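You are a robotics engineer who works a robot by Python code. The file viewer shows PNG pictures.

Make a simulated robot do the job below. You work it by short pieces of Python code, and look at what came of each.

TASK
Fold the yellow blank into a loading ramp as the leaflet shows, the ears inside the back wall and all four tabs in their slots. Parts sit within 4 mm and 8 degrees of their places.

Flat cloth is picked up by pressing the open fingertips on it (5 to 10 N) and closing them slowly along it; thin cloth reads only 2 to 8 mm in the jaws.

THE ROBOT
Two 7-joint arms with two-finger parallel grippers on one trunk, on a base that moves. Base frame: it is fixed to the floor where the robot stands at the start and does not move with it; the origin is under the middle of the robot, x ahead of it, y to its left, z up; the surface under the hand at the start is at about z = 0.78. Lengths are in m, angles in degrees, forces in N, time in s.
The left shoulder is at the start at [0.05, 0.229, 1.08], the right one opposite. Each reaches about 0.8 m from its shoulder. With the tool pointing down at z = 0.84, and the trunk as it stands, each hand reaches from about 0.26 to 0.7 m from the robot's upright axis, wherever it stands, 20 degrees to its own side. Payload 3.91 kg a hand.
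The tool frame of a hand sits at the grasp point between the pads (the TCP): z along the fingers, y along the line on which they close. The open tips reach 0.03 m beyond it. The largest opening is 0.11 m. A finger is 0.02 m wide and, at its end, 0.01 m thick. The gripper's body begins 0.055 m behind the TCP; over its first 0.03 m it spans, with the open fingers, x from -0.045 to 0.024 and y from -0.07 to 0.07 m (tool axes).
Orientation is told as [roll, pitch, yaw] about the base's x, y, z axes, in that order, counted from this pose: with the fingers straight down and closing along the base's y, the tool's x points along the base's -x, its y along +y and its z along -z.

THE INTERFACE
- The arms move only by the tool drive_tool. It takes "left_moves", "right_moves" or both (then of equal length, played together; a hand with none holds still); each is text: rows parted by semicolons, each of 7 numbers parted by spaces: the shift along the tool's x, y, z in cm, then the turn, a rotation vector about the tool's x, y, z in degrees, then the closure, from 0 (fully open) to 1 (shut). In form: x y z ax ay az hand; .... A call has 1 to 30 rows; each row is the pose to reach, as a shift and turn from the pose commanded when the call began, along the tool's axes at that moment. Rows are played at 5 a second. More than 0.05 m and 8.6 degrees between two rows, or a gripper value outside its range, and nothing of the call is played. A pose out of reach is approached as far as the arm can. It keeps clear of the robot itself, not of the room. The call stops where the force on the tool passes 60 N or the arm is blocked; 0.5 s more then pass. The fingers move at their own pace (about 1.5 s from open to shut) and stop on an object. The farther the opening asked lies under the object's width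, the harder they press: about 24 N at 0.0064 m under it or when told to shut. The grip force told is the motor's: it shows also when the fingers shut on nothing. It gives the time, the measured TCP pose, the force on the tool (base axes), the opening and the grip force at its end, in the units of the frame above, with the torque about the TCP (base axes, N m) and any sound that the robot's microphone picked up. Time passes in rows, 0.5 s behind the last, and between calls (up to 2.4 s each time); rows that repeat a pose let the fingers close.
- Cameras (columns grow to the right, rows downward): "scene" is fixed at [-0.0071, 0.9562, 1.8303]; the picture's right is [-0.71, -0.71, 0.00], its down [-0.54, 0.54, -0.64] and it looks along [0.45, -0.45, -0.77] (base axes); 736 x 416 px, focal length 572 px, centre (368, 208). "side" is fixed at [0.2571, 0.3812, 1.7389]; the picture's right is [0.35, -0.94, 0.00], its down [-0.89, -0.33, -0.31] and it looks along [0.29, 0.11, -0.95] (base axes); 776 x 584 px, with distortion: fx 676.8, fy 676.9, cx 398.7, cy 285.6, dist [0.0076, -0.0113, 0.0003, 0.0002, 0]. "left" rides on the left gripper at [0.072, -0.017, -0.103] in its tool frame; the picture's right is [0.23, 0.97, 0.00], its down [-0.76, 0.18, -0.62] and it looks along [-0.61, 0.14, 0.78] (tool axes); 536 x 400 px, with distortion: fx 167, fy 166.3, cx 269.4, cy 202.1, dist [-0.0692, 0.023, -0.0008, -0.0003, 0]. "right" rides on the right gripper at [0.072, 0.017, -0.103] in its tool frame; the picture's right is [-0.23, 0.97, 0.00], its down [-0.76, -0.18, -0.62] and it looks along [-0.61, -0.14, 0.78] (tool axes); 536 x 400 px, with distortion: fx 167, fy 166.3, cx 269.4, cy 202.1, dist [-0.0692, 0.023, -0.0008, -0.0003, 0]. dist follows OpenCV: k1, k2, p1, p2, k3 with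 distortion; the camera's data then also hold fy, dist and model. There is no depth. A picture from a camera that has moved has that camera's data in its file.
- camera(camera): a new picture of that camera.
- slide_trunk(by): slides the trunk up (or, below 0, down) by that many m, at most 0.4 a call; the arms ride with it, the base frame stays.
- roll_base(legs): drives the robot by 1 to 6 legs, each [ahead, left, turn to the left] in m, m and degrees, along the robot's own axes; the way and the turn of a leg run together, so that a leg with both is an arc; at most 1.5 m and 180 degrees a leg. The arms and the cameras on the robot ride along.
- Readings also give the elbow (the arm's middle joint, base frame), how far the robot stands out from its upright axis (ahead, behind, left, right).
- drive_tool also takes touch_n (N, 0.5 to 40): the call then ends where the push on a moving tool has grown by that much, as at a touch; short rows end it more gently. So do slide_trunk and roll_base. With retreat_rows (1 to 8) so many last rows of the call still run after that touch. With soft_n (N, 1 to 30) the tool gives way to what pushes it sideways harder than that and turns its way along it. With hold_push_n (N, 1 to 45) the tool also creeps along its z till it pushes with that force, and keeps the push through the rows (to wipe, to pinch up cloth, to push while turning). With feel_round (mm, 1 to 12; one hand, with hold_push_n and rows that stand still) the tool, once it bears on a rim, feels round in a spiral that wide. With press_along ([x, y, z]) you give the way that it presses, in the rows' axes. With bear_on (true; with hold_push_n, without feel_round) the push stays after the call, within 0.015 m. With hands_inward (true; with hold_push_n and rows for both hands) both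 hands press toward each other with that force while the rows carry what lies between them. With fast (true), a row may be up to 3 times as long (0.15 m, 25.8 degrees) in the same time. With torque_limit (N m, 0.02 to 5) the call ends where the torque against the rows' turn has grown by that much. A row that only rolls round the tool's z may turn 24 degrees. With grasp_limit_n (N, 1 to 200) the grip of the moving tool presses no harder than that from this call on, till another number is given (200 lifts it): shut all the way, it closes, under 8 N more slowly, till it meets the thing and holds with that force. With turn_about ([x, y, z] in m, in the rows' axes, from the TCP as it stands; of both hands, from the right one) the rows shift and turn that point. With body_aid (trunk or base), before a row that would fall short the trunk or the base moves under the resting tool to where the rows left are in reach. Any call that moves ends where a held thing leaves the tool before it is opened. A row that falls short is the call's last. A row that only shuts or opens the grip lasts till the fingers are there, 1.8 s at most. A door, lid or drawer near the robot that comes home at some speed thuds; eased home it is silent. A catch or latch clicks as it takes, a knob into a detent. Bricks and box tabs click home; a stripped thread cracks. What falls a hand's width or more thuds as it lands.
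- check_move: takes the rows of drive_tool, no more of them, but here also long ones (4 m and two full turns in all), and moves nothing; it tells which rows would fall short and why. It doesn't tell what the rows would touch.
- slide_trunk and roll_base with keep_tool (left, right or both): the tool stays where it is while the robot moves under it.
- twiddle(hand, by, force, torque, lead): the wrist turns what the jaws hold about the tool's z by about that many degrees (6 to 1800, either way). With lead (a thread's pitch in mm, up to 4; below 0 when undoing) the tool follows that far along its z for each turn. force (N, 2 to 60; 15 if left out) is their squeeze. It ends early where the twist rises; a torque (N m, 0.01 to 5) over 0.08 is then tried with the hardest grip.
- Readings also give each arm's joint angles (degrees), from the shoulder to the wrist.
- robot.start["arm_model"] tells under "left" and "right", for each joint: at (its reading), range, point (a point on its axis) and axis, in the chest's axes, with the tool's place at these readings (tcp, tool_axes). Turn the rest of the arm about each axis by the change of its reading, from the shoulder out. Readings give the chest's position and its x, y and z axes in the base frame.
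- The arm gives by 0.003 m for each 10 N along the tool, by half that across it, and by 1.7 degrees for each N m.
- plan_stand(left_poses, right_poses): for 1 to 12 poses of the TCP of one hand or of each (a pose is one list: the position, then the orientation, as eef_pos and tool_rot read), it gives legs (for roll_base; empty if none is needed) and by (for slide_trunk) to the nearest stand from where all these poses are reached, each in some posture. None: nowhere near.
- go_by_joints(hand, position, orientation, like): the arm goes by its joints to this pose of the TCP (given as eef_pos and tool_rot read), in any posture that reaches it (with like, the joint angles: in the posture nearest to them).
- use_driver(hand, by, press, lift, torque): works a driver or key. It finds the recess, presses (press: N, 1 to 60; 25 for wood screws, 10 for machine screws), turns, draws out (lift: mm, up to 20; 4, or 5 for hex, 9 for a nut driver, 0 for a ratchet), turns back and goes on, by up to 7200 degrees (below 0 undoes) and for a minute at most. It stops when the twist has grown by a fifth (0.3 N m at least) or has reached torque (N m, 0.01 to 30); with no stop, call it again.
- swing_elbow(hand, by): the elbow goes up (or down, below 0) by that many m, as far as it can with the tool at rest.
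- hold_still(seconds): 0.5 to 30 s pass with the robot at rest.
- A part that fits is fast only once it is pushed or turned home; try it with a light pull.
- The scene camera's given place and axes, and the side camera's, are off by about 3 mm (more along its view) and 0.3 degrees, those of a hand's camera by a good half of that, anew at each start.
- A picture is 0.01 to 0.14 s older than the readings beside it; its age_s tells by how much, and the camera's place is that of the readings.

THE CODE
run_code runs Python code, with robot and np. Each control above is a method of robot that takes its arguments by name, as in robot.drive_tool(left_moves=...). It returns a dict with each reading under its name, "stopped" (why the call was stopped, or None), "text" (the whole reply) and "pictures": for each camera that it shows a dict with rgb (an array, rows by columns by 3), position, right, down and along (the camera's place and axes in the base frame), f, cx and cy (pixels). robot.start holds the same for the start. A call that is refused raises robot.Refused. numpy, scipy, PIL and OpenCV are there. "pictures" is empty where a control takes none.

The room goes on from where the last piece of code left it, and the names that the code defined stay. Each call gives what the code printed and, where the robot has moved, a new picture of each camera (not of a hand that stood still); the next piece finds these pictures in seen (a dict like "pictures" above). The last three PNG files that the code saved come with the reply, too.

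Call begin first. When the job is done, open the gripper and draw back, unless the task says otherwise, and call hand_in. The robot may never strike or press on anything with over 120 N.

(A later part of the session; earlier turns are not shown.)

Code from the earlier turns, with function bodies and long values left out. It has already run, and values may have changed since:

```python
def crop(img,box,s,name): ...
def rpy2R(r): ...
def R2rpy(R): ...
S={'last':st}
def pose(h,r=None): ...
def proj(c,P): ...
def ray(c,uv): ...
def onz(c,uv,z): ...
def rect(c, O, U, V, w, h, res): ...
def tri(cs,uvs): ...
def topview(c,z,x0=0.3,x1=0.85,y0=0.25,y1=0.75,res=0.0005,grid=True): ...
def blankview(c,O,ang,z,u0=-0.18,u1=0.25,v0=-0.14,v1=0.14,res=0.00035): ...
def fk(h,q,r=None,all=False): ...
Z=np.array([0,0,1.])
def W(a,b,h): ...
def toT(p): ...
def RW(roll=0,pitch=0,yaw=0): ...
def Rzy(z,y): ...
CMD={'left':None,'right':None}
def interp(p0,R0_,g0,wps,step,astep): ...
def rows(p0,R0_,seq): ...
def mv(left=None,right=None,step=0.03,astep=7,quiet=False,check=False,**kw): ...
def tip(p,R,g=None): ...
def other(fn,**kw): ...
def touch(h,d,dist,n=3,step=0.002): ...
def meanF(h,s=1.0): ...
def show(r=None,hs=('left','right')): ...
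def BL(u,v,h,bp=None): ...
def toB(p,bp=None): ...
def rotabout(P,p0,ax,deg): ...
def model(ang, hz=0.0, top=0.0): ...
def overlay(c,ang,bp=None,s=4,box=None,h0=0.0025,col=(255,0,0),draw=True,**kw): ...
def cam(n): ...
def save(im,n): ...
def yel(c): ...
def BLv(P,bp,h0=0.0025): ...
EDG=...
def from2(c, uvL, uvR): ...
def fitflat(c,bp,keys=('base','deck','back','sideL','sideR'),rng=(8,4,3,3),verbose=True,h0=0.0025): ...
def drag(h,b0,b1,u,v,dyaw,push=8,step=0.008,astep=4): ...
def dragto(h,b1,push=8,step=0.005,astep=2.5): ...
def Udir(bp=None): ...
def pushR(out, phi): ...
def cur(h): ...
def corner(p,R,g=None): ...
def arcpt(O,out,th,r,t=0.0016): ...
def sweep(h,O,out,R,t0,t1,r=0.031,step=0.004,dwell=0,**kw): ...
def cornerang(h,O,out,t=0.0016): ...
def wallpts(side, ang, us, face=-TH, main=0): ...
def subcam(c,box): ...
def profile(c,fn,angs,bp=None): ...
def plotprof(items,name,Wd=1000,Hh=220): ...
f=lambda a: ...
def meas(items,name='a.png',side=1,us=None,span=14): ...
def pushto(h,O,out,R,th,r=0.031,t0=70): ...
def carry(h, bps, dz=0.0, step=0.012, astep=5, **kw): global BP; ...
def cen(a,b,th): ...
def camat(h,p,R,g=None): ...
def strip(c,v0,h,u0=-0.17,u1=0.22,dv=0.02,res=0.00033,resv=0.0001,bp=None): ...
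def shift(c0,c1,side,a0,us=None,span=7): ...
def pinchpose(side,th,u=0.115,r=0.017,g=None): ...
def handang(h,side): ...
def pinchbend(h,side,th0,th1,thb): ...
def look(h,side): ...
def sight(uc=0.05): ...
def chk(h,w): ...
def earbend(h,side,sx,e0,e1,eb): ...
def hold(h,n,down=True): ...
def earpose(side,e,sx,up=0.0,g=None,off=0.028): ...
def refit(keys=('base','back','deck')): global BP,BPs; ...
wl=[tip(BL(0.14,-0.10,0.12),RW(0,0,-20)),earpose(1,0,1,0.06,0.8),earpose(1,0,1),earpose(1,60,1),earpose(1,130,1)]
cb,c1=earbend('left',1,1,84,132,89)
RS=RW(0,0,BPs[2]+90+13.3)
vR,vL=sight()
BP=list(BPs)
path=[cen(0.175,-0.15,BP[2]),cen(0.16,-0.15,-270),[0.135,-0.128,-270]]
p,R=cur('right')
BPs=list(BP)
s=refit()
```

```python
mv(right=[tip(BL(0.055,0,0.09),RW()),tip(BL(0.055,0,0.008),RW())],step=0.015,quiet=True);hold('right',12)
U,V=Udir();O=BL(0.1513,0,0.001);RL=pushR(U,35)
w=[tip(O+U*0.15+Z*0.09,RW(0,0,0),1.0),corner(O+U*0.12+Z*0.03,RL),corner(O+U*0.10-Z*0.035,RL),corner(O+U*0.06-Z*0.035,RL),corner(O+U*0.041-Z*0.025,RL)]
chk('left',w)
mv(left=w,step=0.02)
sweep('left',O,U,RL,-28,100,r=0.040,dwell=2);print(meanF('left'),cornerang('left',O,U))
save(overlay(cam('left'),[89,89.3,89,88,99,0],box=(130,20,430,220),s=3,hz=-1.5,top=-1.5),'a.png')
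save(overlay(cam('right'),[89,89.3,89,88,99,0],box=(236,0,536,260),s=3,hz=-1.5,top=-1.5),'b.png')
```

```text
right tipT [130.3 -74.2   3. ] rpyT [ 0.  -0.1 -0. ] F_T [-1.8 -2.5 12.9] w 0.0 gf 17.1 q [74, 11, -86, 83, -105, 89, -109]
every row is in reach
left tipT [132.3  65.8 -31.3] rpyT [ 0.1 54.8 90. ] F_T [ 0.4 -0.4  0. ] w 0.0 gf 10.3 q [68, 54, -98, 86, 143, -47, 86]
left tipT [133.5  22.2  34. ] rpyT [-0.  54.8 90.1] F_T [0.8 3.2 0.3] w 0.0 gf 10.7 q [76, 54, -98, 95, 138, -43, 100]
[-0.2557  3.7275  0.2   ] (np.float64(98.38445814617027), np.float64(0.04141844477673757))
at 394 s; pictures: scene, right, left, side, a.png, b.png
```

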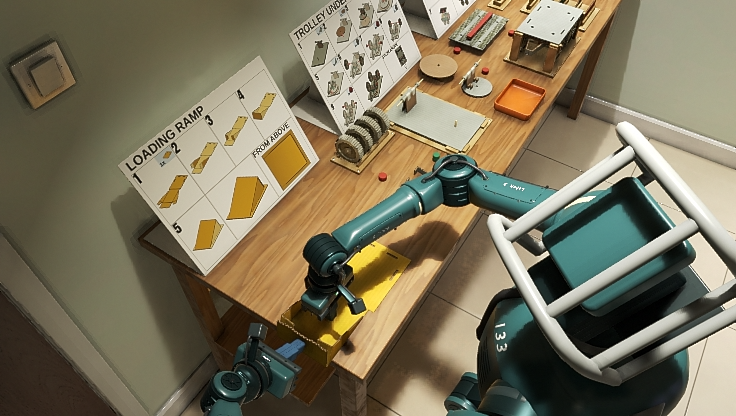

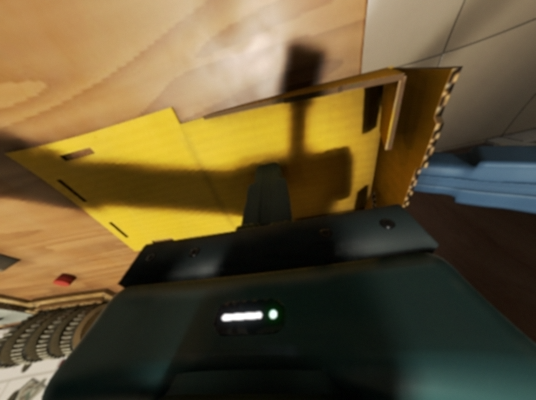

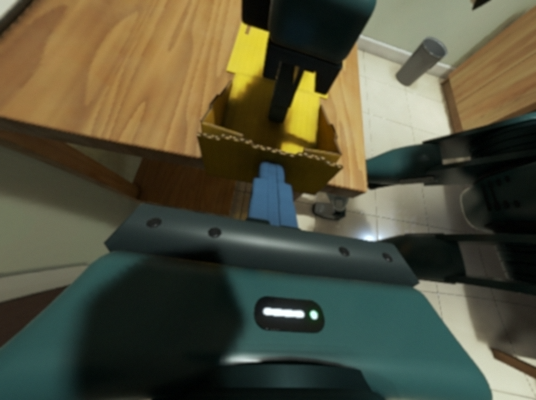

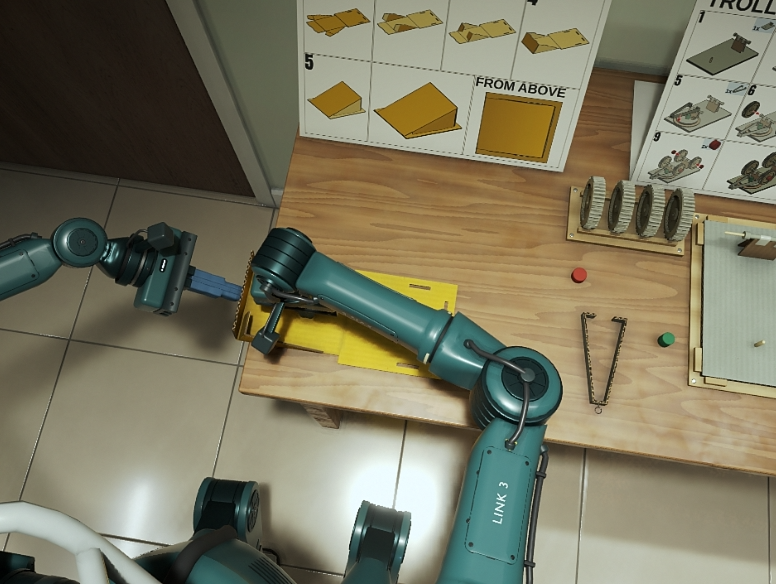

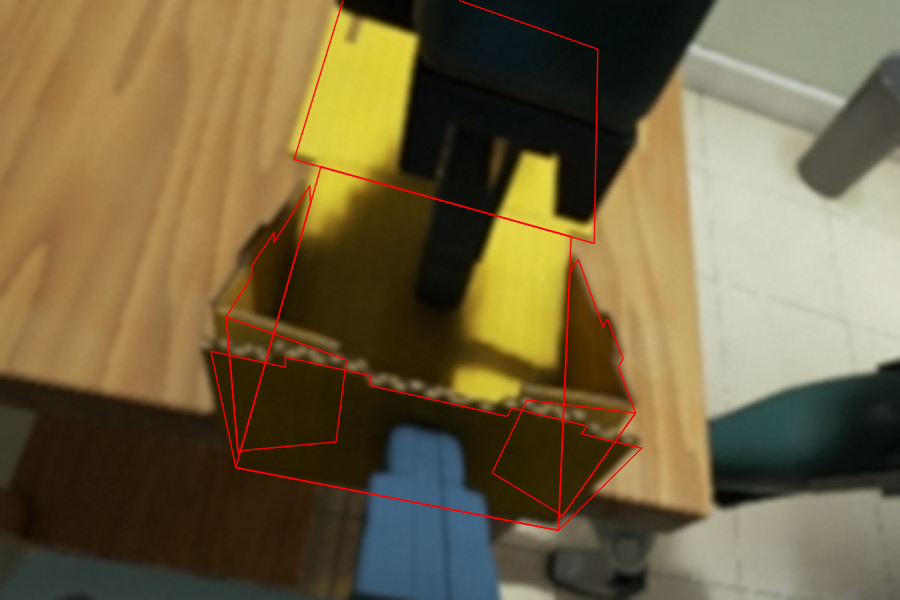

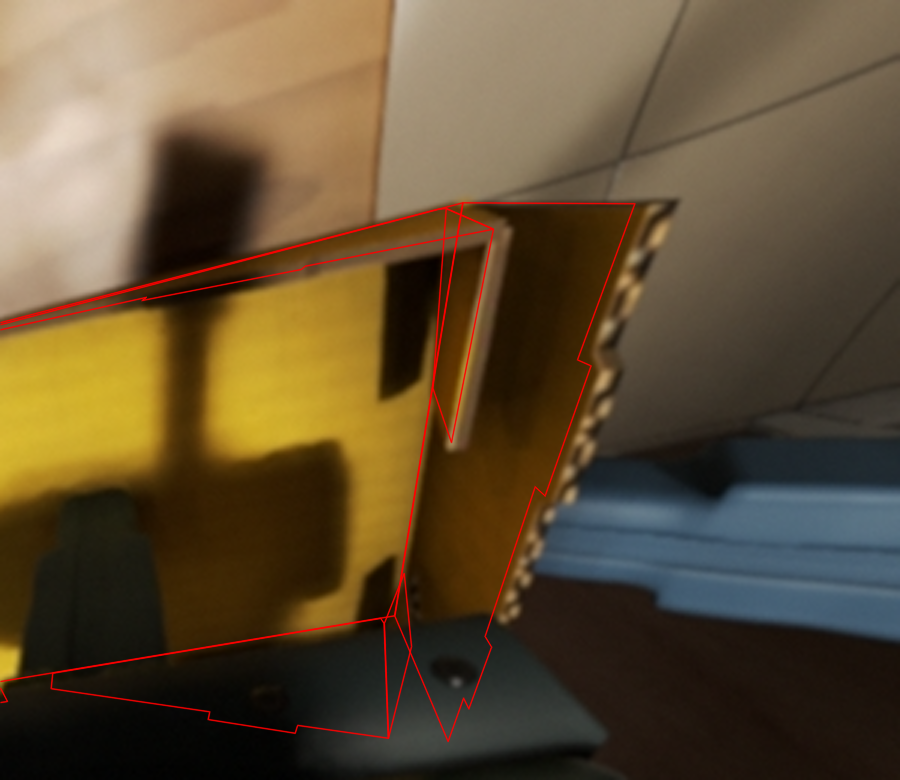

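```python
ims=[]
for th in (106,110,113):
    mv(left=[corner(arcpt(O,U,th,0.040),RL)]*2,step=0.002,quiet=True)
    F=meanF('left');print(th,F,cornerang('left',O,U));ims.append(cam('right')['rgb'][40:220,350:480])
    if F[1]>6: break
save(np.hstack(ims).repeat(3,0).repeat(3,1),'a.png')
```

```text
106 [0.6811 2.8207 1.6   ] (np.float64(107.20729602622148), np.float64(0.03872283477744318))
110 [-0.0448  2.7655  2.    ] (np.float64(111.52092467868798), np.float64(0.039366295130042875))
113 [-0.2057  1.9818  1.6   ] (np.float64(112.8881598734823), np.float64(0.040471881578479654))
at 400 s; pictures: scene, left, side, a.png
```

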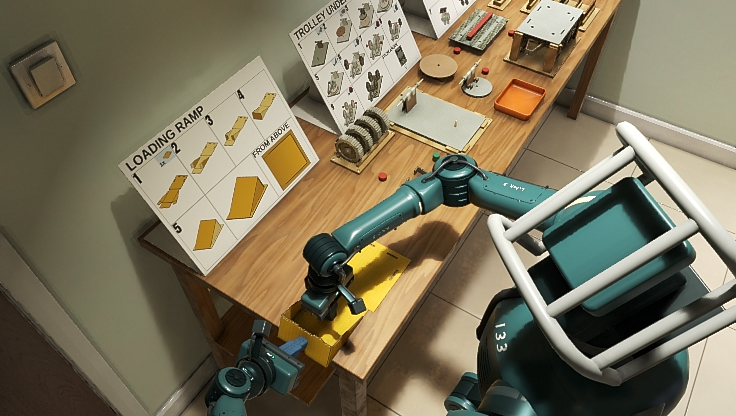

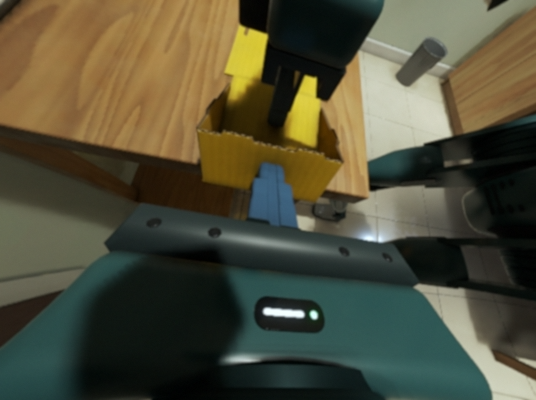

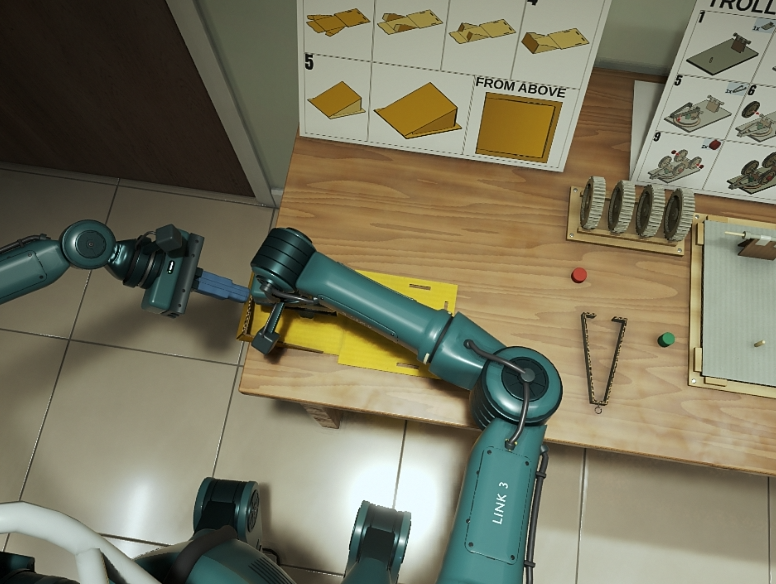

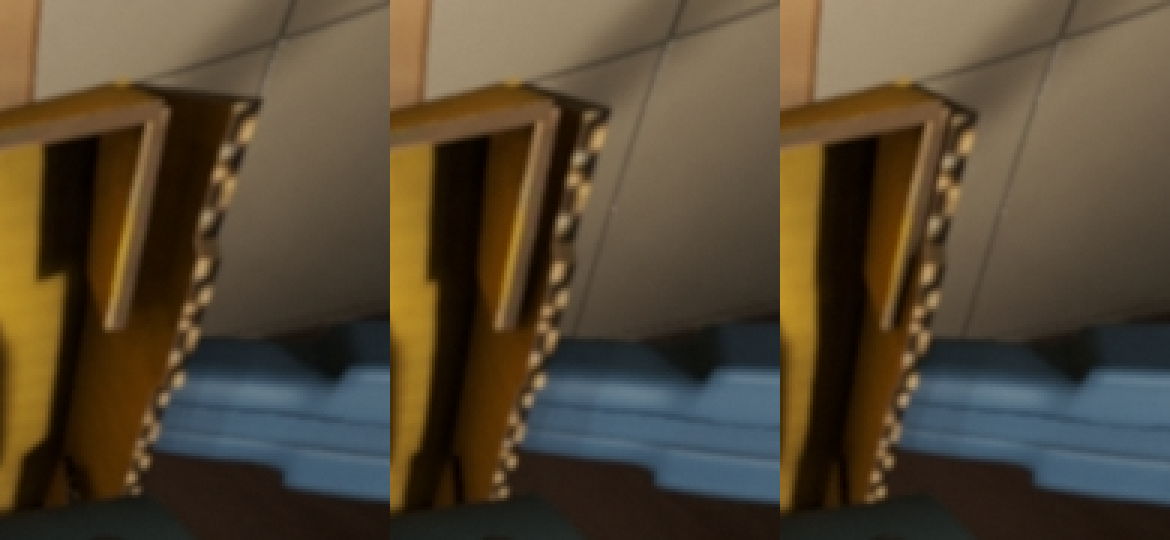

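```python
ims=ims[-1:]
for th in (115,117):
    mv(left=[corner(arcpt(O,U,th,0.040),RL)]*2,step=0.002,quiet=True)
    F=meanF('left');print(th,F,cornerang('left',O,U));ims.append(cam('right')['rgb'][40:220,350:480])
    if np.linalg.norm(F)>5: break
cstop=cam('right')
sweep('left',O,U,RL,th,60,r=0.040,quiet=True)
ims.append(cam('right')['rgb'][40:220,350:480])
save(np.hstack(ims).repeat(3,0).repeat(3,1),'a.png')
s=cam('side');c=cam('left')
def backpts(a,r=0.054,vs=np.r_[-17:17:1.,44:58:1.,-58:-44:1.],main=0):
    P=np.array([(151.3+r*1000,v,-1.5) for v in vs]);P=rotabout(P,np.array([151.3,0,-1.5]),[0,-1,0],a)
    return rotabout(P,np.array([0,0,-1.5]),[0,-1,0],main)
an=np.arange(65,100,0.1);an2=np.arange(95,125,0.1)
plotprof([(an,profile(s,backpts,an,BPs)[0],'side'),(an,profile(c,backpts,an)[0],'left'),(an2,profile(cstop,lambda a:backpts(a,vs=np.r_[44:58:1.]),an2)[0],'right, at stop')],'b.png',Hh=170)
```

```text
115 [-1.0919  5.1242  3.1   ] (np.float64(113.07137991798994), np.float64(0.0404129618251722))
at 405 s; pictures: scene, left, side, a.png, b.png
```

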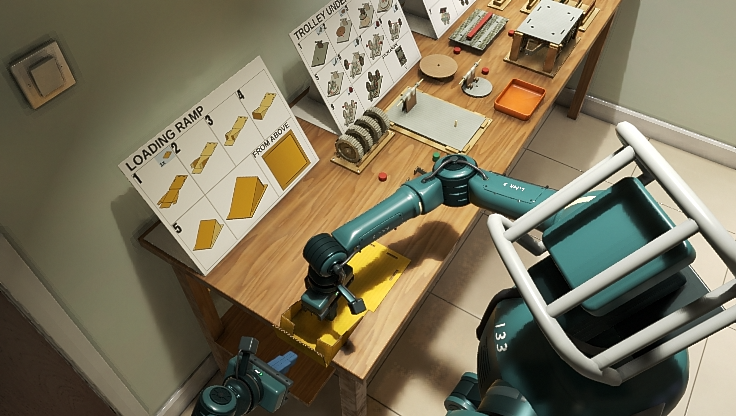

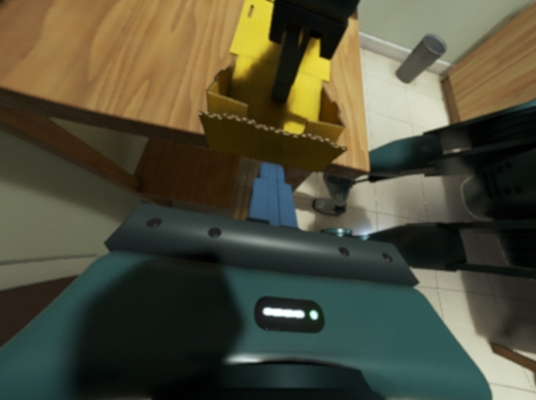

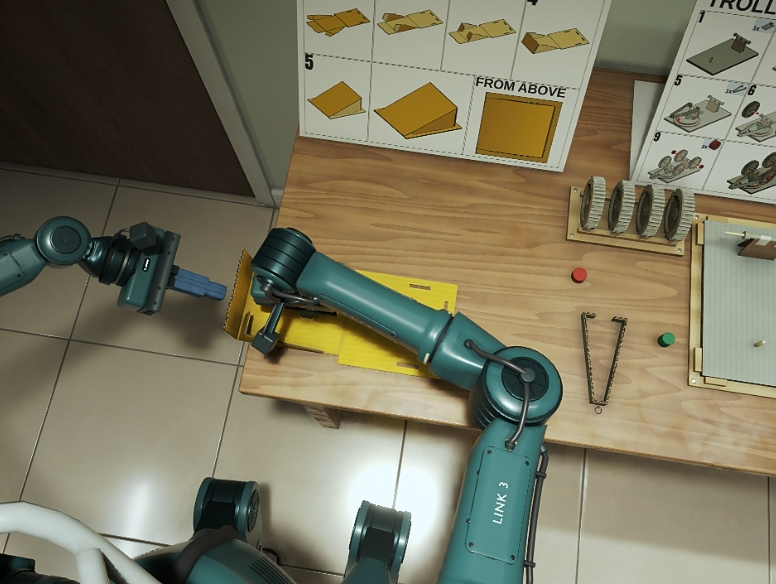

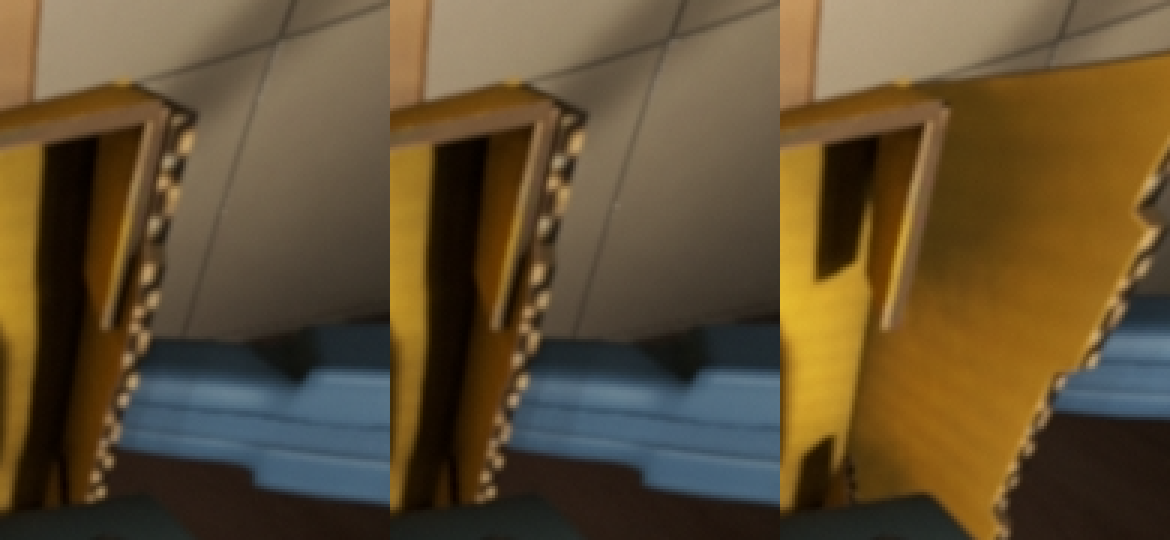

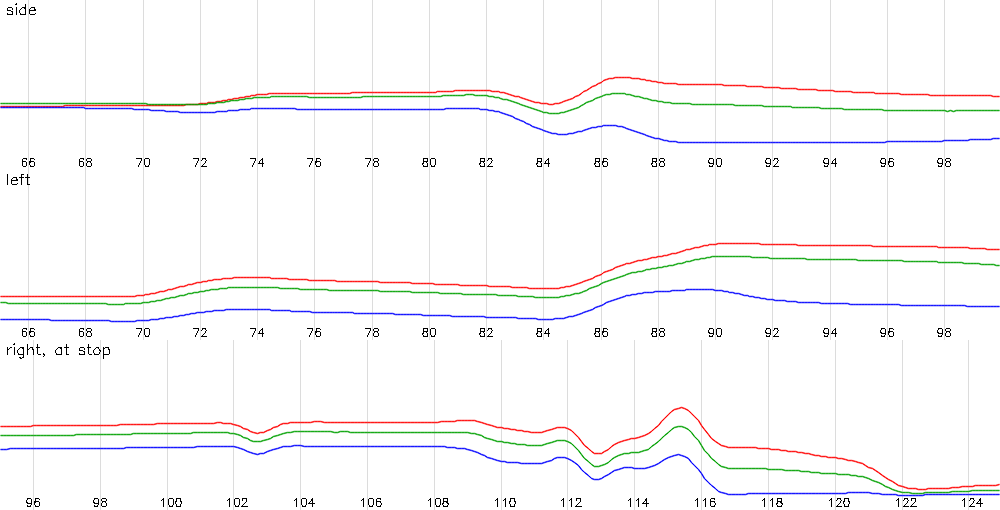

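```python
p,R=pose('right');CMD['right']=None
mv(right=[(p+0.03*Z,R)],step=0.008,quiet=True)
BPs=fitflat(cam('side'),BPs,keys=('base',));BP=list(BPs)
U,V=Udir();RR=pushR(-U,45)
w=[tip(BL(0.0,0,0.07),RW(0,0,-20)),tip(BL(-0.08,0,0.06),RW(0,0,-90)),tip(BL(-0.095,0,0.04),RR),tip(BL(-0.095,0,0.014),RR)]
chk('right',w);mv(right=w,step=0.02);hold('right',15)
print(S['last']['right_elbow'])
O=BL(0,0,0.001);RL=pushR(U,35)
mv(left=[corner(O+U*0.21+Z*0.02,RL),corner(O+U*0.19-Z*0.03,RL),corner(O+U*0.142-Z*0.022,RL)],step=0.012)
def deckpose(th,r,phi): return corner(arcpt(O,U,th,r),pushR(U,phi))
w=[deckpose(t,0.141,35) for t in range(-6,46,5)]
chk('left',w+[deckpose(75,0.1,35),deckpose(100,0.04,35),deckpose(155,0.04,74)])
mv(left=w,step=0.008);print(meanF('left'))
```

```text
fit [ 132.2 -129.3 -270.3] n 99 / 144 med res 0.14 bias 0.49
every row is in reach
right tipT [ 131.9 -222.8   14.8] rpyT [ -0.3  45.  -90.5] F_T [-0.2  0.1 -0.5] w 0.0 gf 16.8 q [48, 52, -58, 96, -76, 64, -62]
right tipT [ 130.6 -223.6    9.5] rpyT [  0.2  45.4 -90. ] F_T [-3.  -2.  15.7] w 0.0 gf 16.4 q [47, 51, -58, 95, -76, 64, -64]
[0.3102, 0.0905, 0.9596]
left tipT [133.7  18.6 -31.6] rpyT [ 0.2 54.7 90.1] F_T [-0.2 -0.3  0.2] w 0.0 gf 9.8 q [68, 49, -99, 88, 140, -41, 91]
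every row is in reach
left tipT [131.6 -22.9  91.8] rpyT [-0.6 55.2 89. ] F_T [-0.1  0.6 -0.9] w 0.0 gf 9.5 q [85, 50, -101, 100, 136, -41, 111]
[-0.5625  1.2384 -1.3   ]
at 422 s; pictures: scene, right, left, side
```

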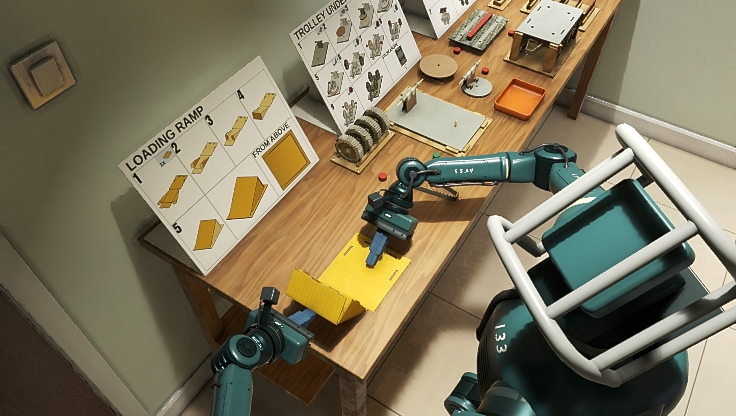

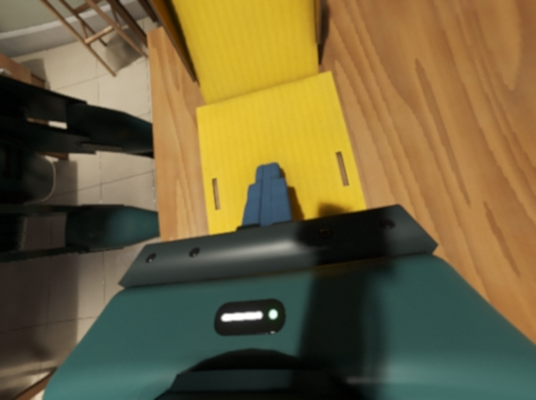

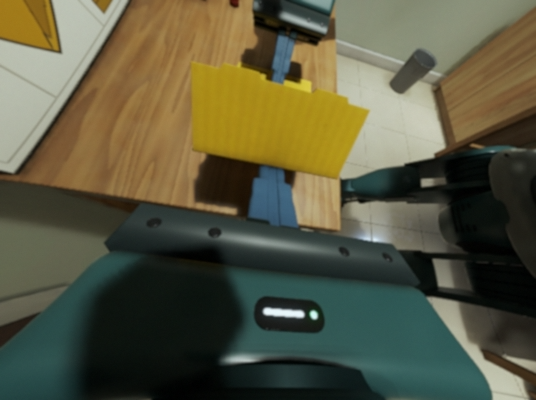

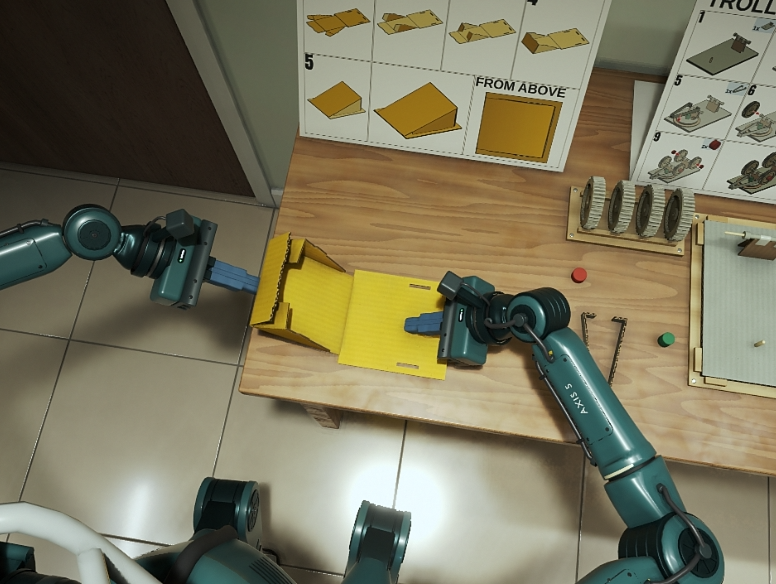

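```python
w=[deckpose(t,np.interp(t,[44,60,100],[0.141,0.125,0.045]),35) for t in np.arange(48,100.1,4)]
mv(left=w,step=0.006);print(meanF('left'),cornerang('left',O,U));show(None,['right'])
ang=[89,89.3,89,88,86,100]
save(overlay(cam('right'),ang,box=(100,0,440,240),s=3,hz=-1.5,top=-1.5),'a.png')
save(overlay(cam('scene'),ang,s=5,hz=-1.5,top=-1.5),'b.png')
```

```text
left tipT [ 131.6 -128.2   37. ] rpyT [ 0.2 55.2 89.8] F_T [0.6 1.3 1.4] w 0.0 gf 9.8 q [81, 33, -104, 94, 131, -28, 118]
[0.8945 2.3685 0.    ] (np.float64(98.04931682165754), np.float64(0.044277991607483774))
right tipT [ 131.  -223.8    9.5] rpyT [  0.2  45.4 -90. ] F_T [-2.8 -2.7 14.2] w 0.0 gf 17.4 q [48, 51, -58, 95, -76, 64, -64]
at 428 s; pictures: scene, left, side, a.png, b.png
```

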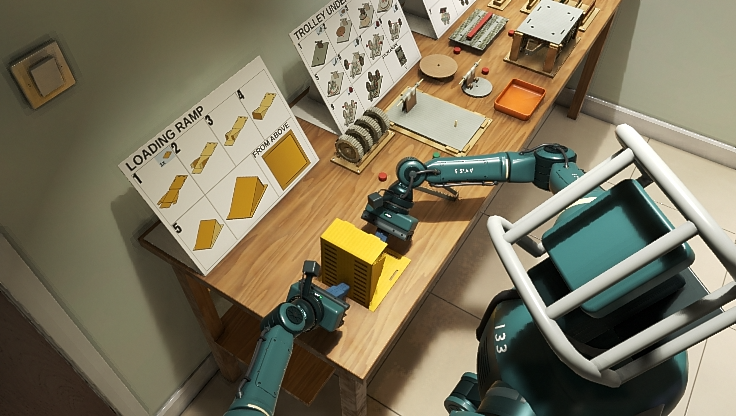

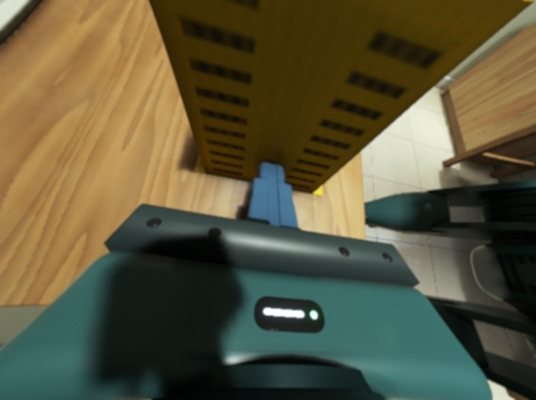

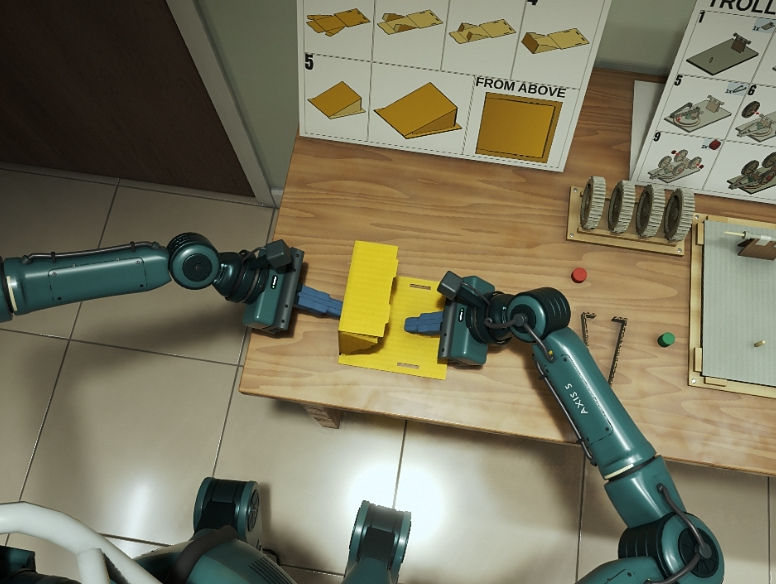

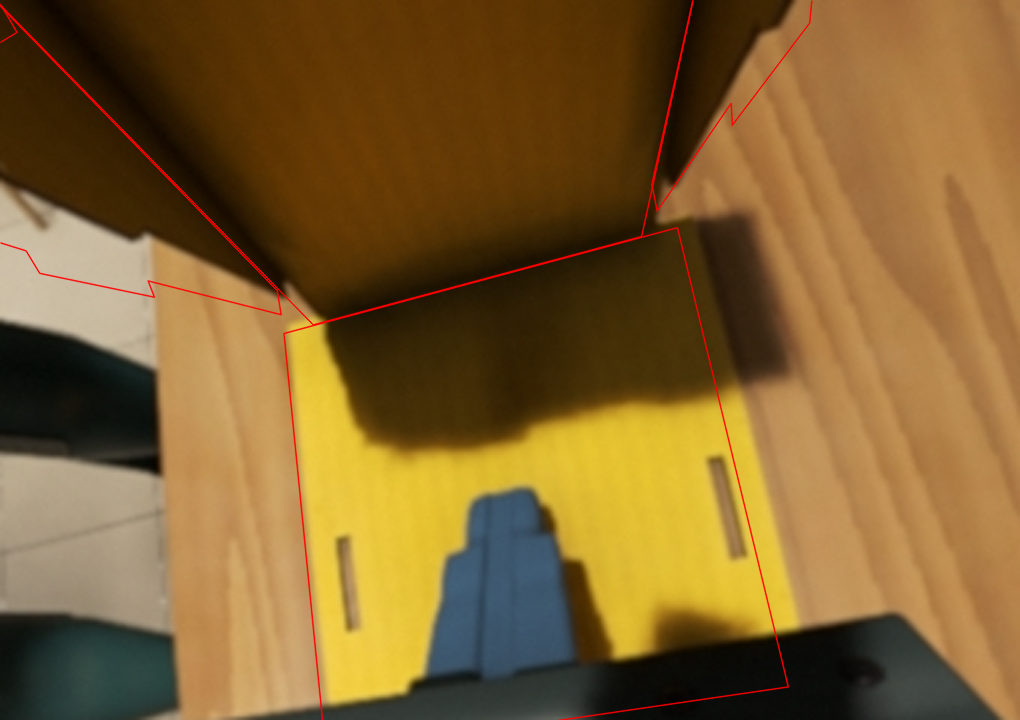

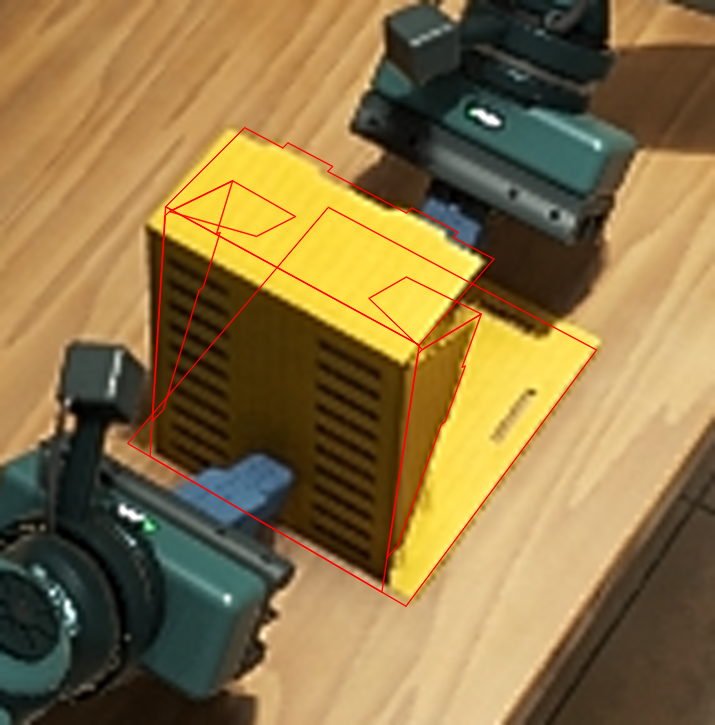

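```python
def phi_of(t): return np.interp(t,[100,120,156],[35,48,74])
mv(left=[deckpose(t,0.043,phi_of(t)) for t in np.arange(103,118.1,3)],step=0.004);print(meanF('left'),cornerang('left',O,U))
p,R=pose('right');CMD['right']=None
mv(right=[(p+0.012*Z,R),(p+0.025*Z-0.06*U,R),(p+0.04*Z-0.125*U,pushR(-U,50))],step=0.008)
s=cam('side');print(fitflat(s,BPs,keys=('base',)))
mv(left=[deckpose(t,0.043,phi_of(t)) for t in np.arange(121,142.1,3)],step=0.004);print(meanF('left'),cornerang('left',O,U))
ang=[89,89.3,89,88,86,140]
s=cam('side');print(fitflat(s,BPs,keys=('base',)))
save(overlay(cam('right'),ang,box=(100,0,440,240),s=3,hz=-1.5,top=-1.5),'a.png')
save(overlay(cam('scene'),ang,s=5,hz=-1.5,top=-1.5),'b.png')
save(overlay(s,ang,s=5,hz=-1.5,top=-1.5),'c.png')
```

```text
left tipT [ 132.3 -139.9   33. ] rpyT [ 0.1 43.2 89.7] F_T [-1.1  1.8  1.5] w 0.0 gf 9.7 q [94, 24, -117, 93, 127, -28, 133]
[-0.4795  2.1401  0.8   ] (np.float64(116.73122861773457), np.float64(0.04263793734776755))
right tipT [ 131.  -351.5   40.7] rpyT [ -0.4  39.9 -90.7] F_T [-0.7 -0.2 -0.1] w 0.0 gf 17.3 q [50, 63, -53, 90, -69, 77, -74]
fit [ 133.3 -139.6 -270.4] n 104 / 144 med res 0.14 bias 0.46
[0.13329585161559282, -0.13957215817169602, -270.38789060304197]
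left tipT [ 130.4 -152.8   24.1] rpyT [-0.1 25.8 90. ] F_T [-0.3  0.5  0.5] w 0.0 gf 10.4 q [105, 9, -126, 89, 123, -34, 149]
[-0.9218 -0.0149  0.4   ] (np.float64(141.98546140177146), np.float64(0.0425432691924607))
fit [ 132.9 -129.3 -270.1] n 73 / 144 med res 0.11 bias 0.45
[0.1329062080692861, -0.12932842015204737, -270.08644846336875]
at 439 s; pictures: scene, right, left, side, a.png, b.png, c.png
```

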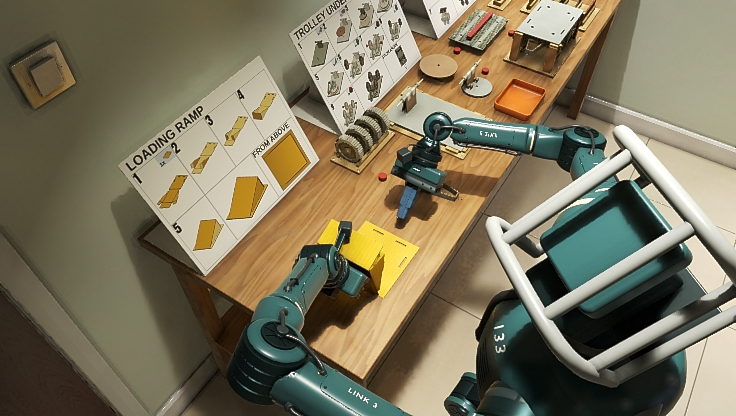

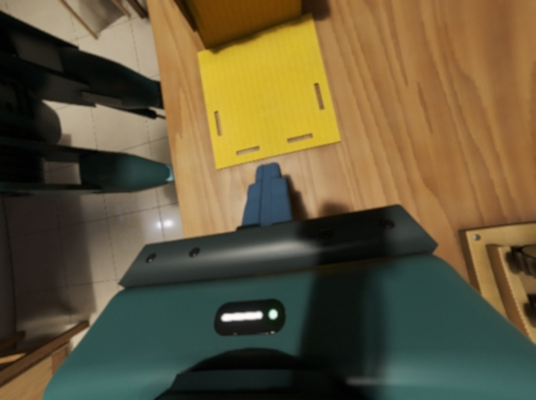

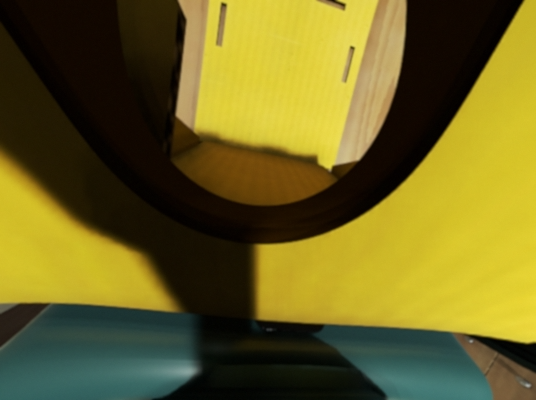

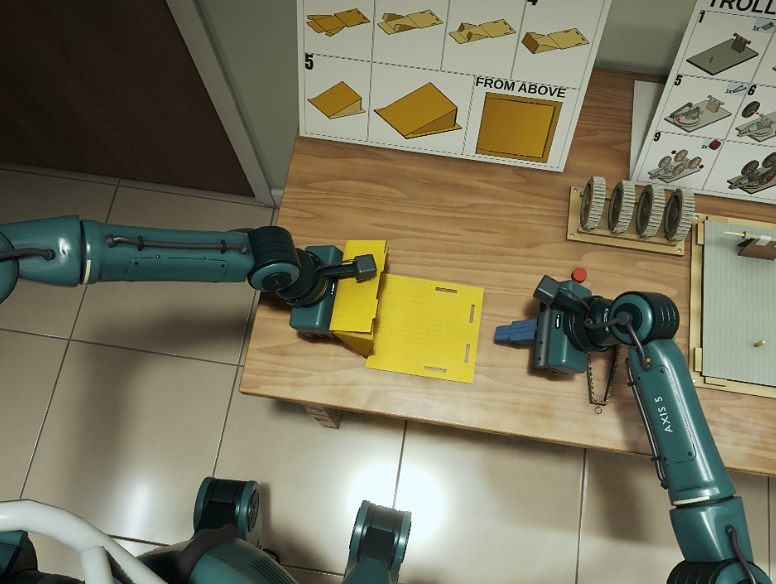

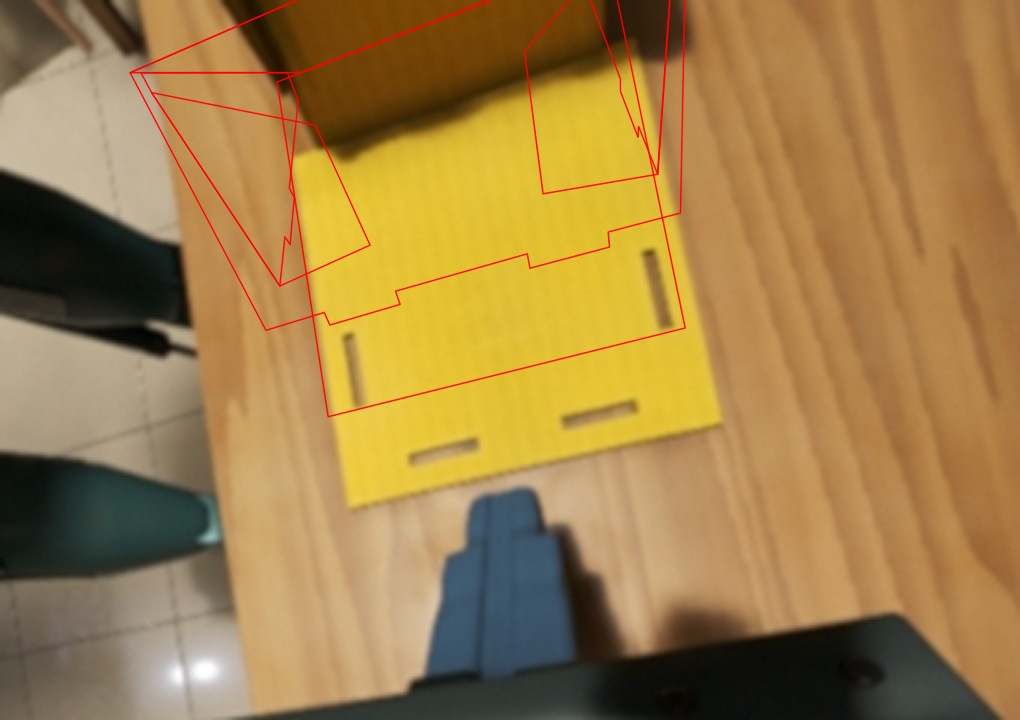

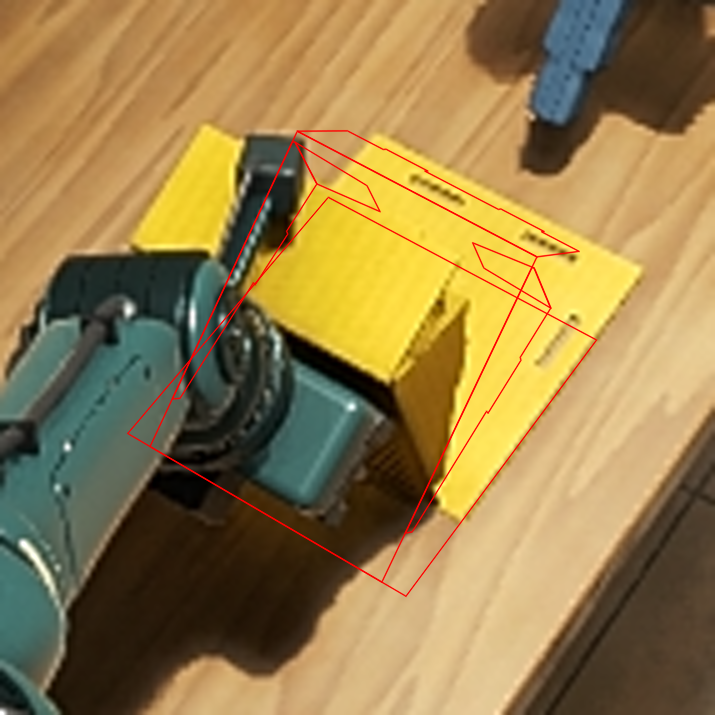

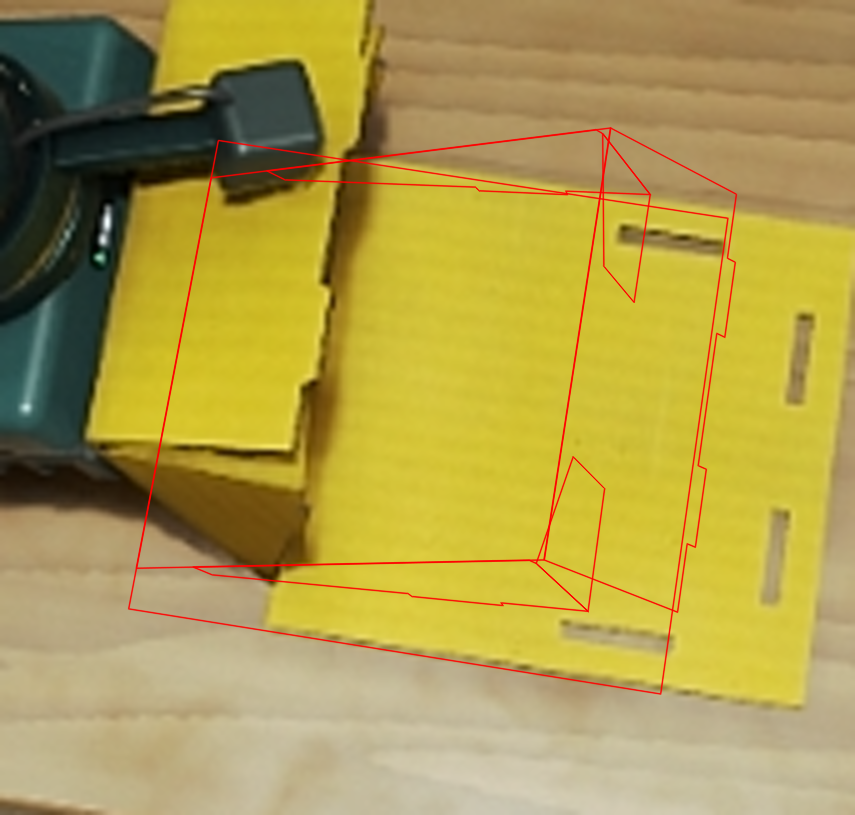

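```python
p,R=cur('left')
mv(left=[(p+0.02*U+0.004*Z,R),(p+0.07*U+0.015*Z,pushR(U,45))],step=0.006)
s=cam('side')
EDG['baseB']=[((-50,72),(-154,72)),((-154,72),(-154,-72)),((-154,-72),(-50,-72))]
EDGb=EDG['base'];EDG['base']=EDG['baseB']
BPs=fitflat(s,[0.133,-0.167,-270.1],keys=('base',));BP=list(BPs)
print(fitflat(cam('right'),BPs,keys=('base',)),fitflat(cam('scene'),BPs,keys=('base',)))
ang=[89,89.3,89,88,86,80]
save(overlay(cam('right'),ang,box=(150,0,400,200),s=3,hz=-1.5,top=-1.5),'a.png')
save(overlay(cam('scene'),ang,s=5,hz=-1.5,top=-1.5),'b.png')
save(overlay(s,ang,s=5,hz=-1.5,top=-1.5),'c.png')
```

```text
left tipT [131.1 -91.4  44. ] rpyT [ 0.  45.  90.1] F_T [ 0.3 -0.8 -0.2] w 0.0 gf 9.6 q [94, 34, -115, 98, 128, -30, 127]
fit [ 132.6 -168.8 -269.9] n 112 / 112 med res 0.08 bias 0.38
fit [ 134.6 -168.6 -269.7] n 112 / 112 med res 0.1 bias 1.28
fit [ 129.8 -175.1 -269.9] n 28 / 112 med res 0.13 bias -0.0
[0.13464317377582927, -0.16857213923604816, -269.6735987952868] [0.1298020252666479, -0.17510000316026297, -269.9223359382295]
at 442 s; pictures: scene, left, side, a.png, b.png, c.png
```

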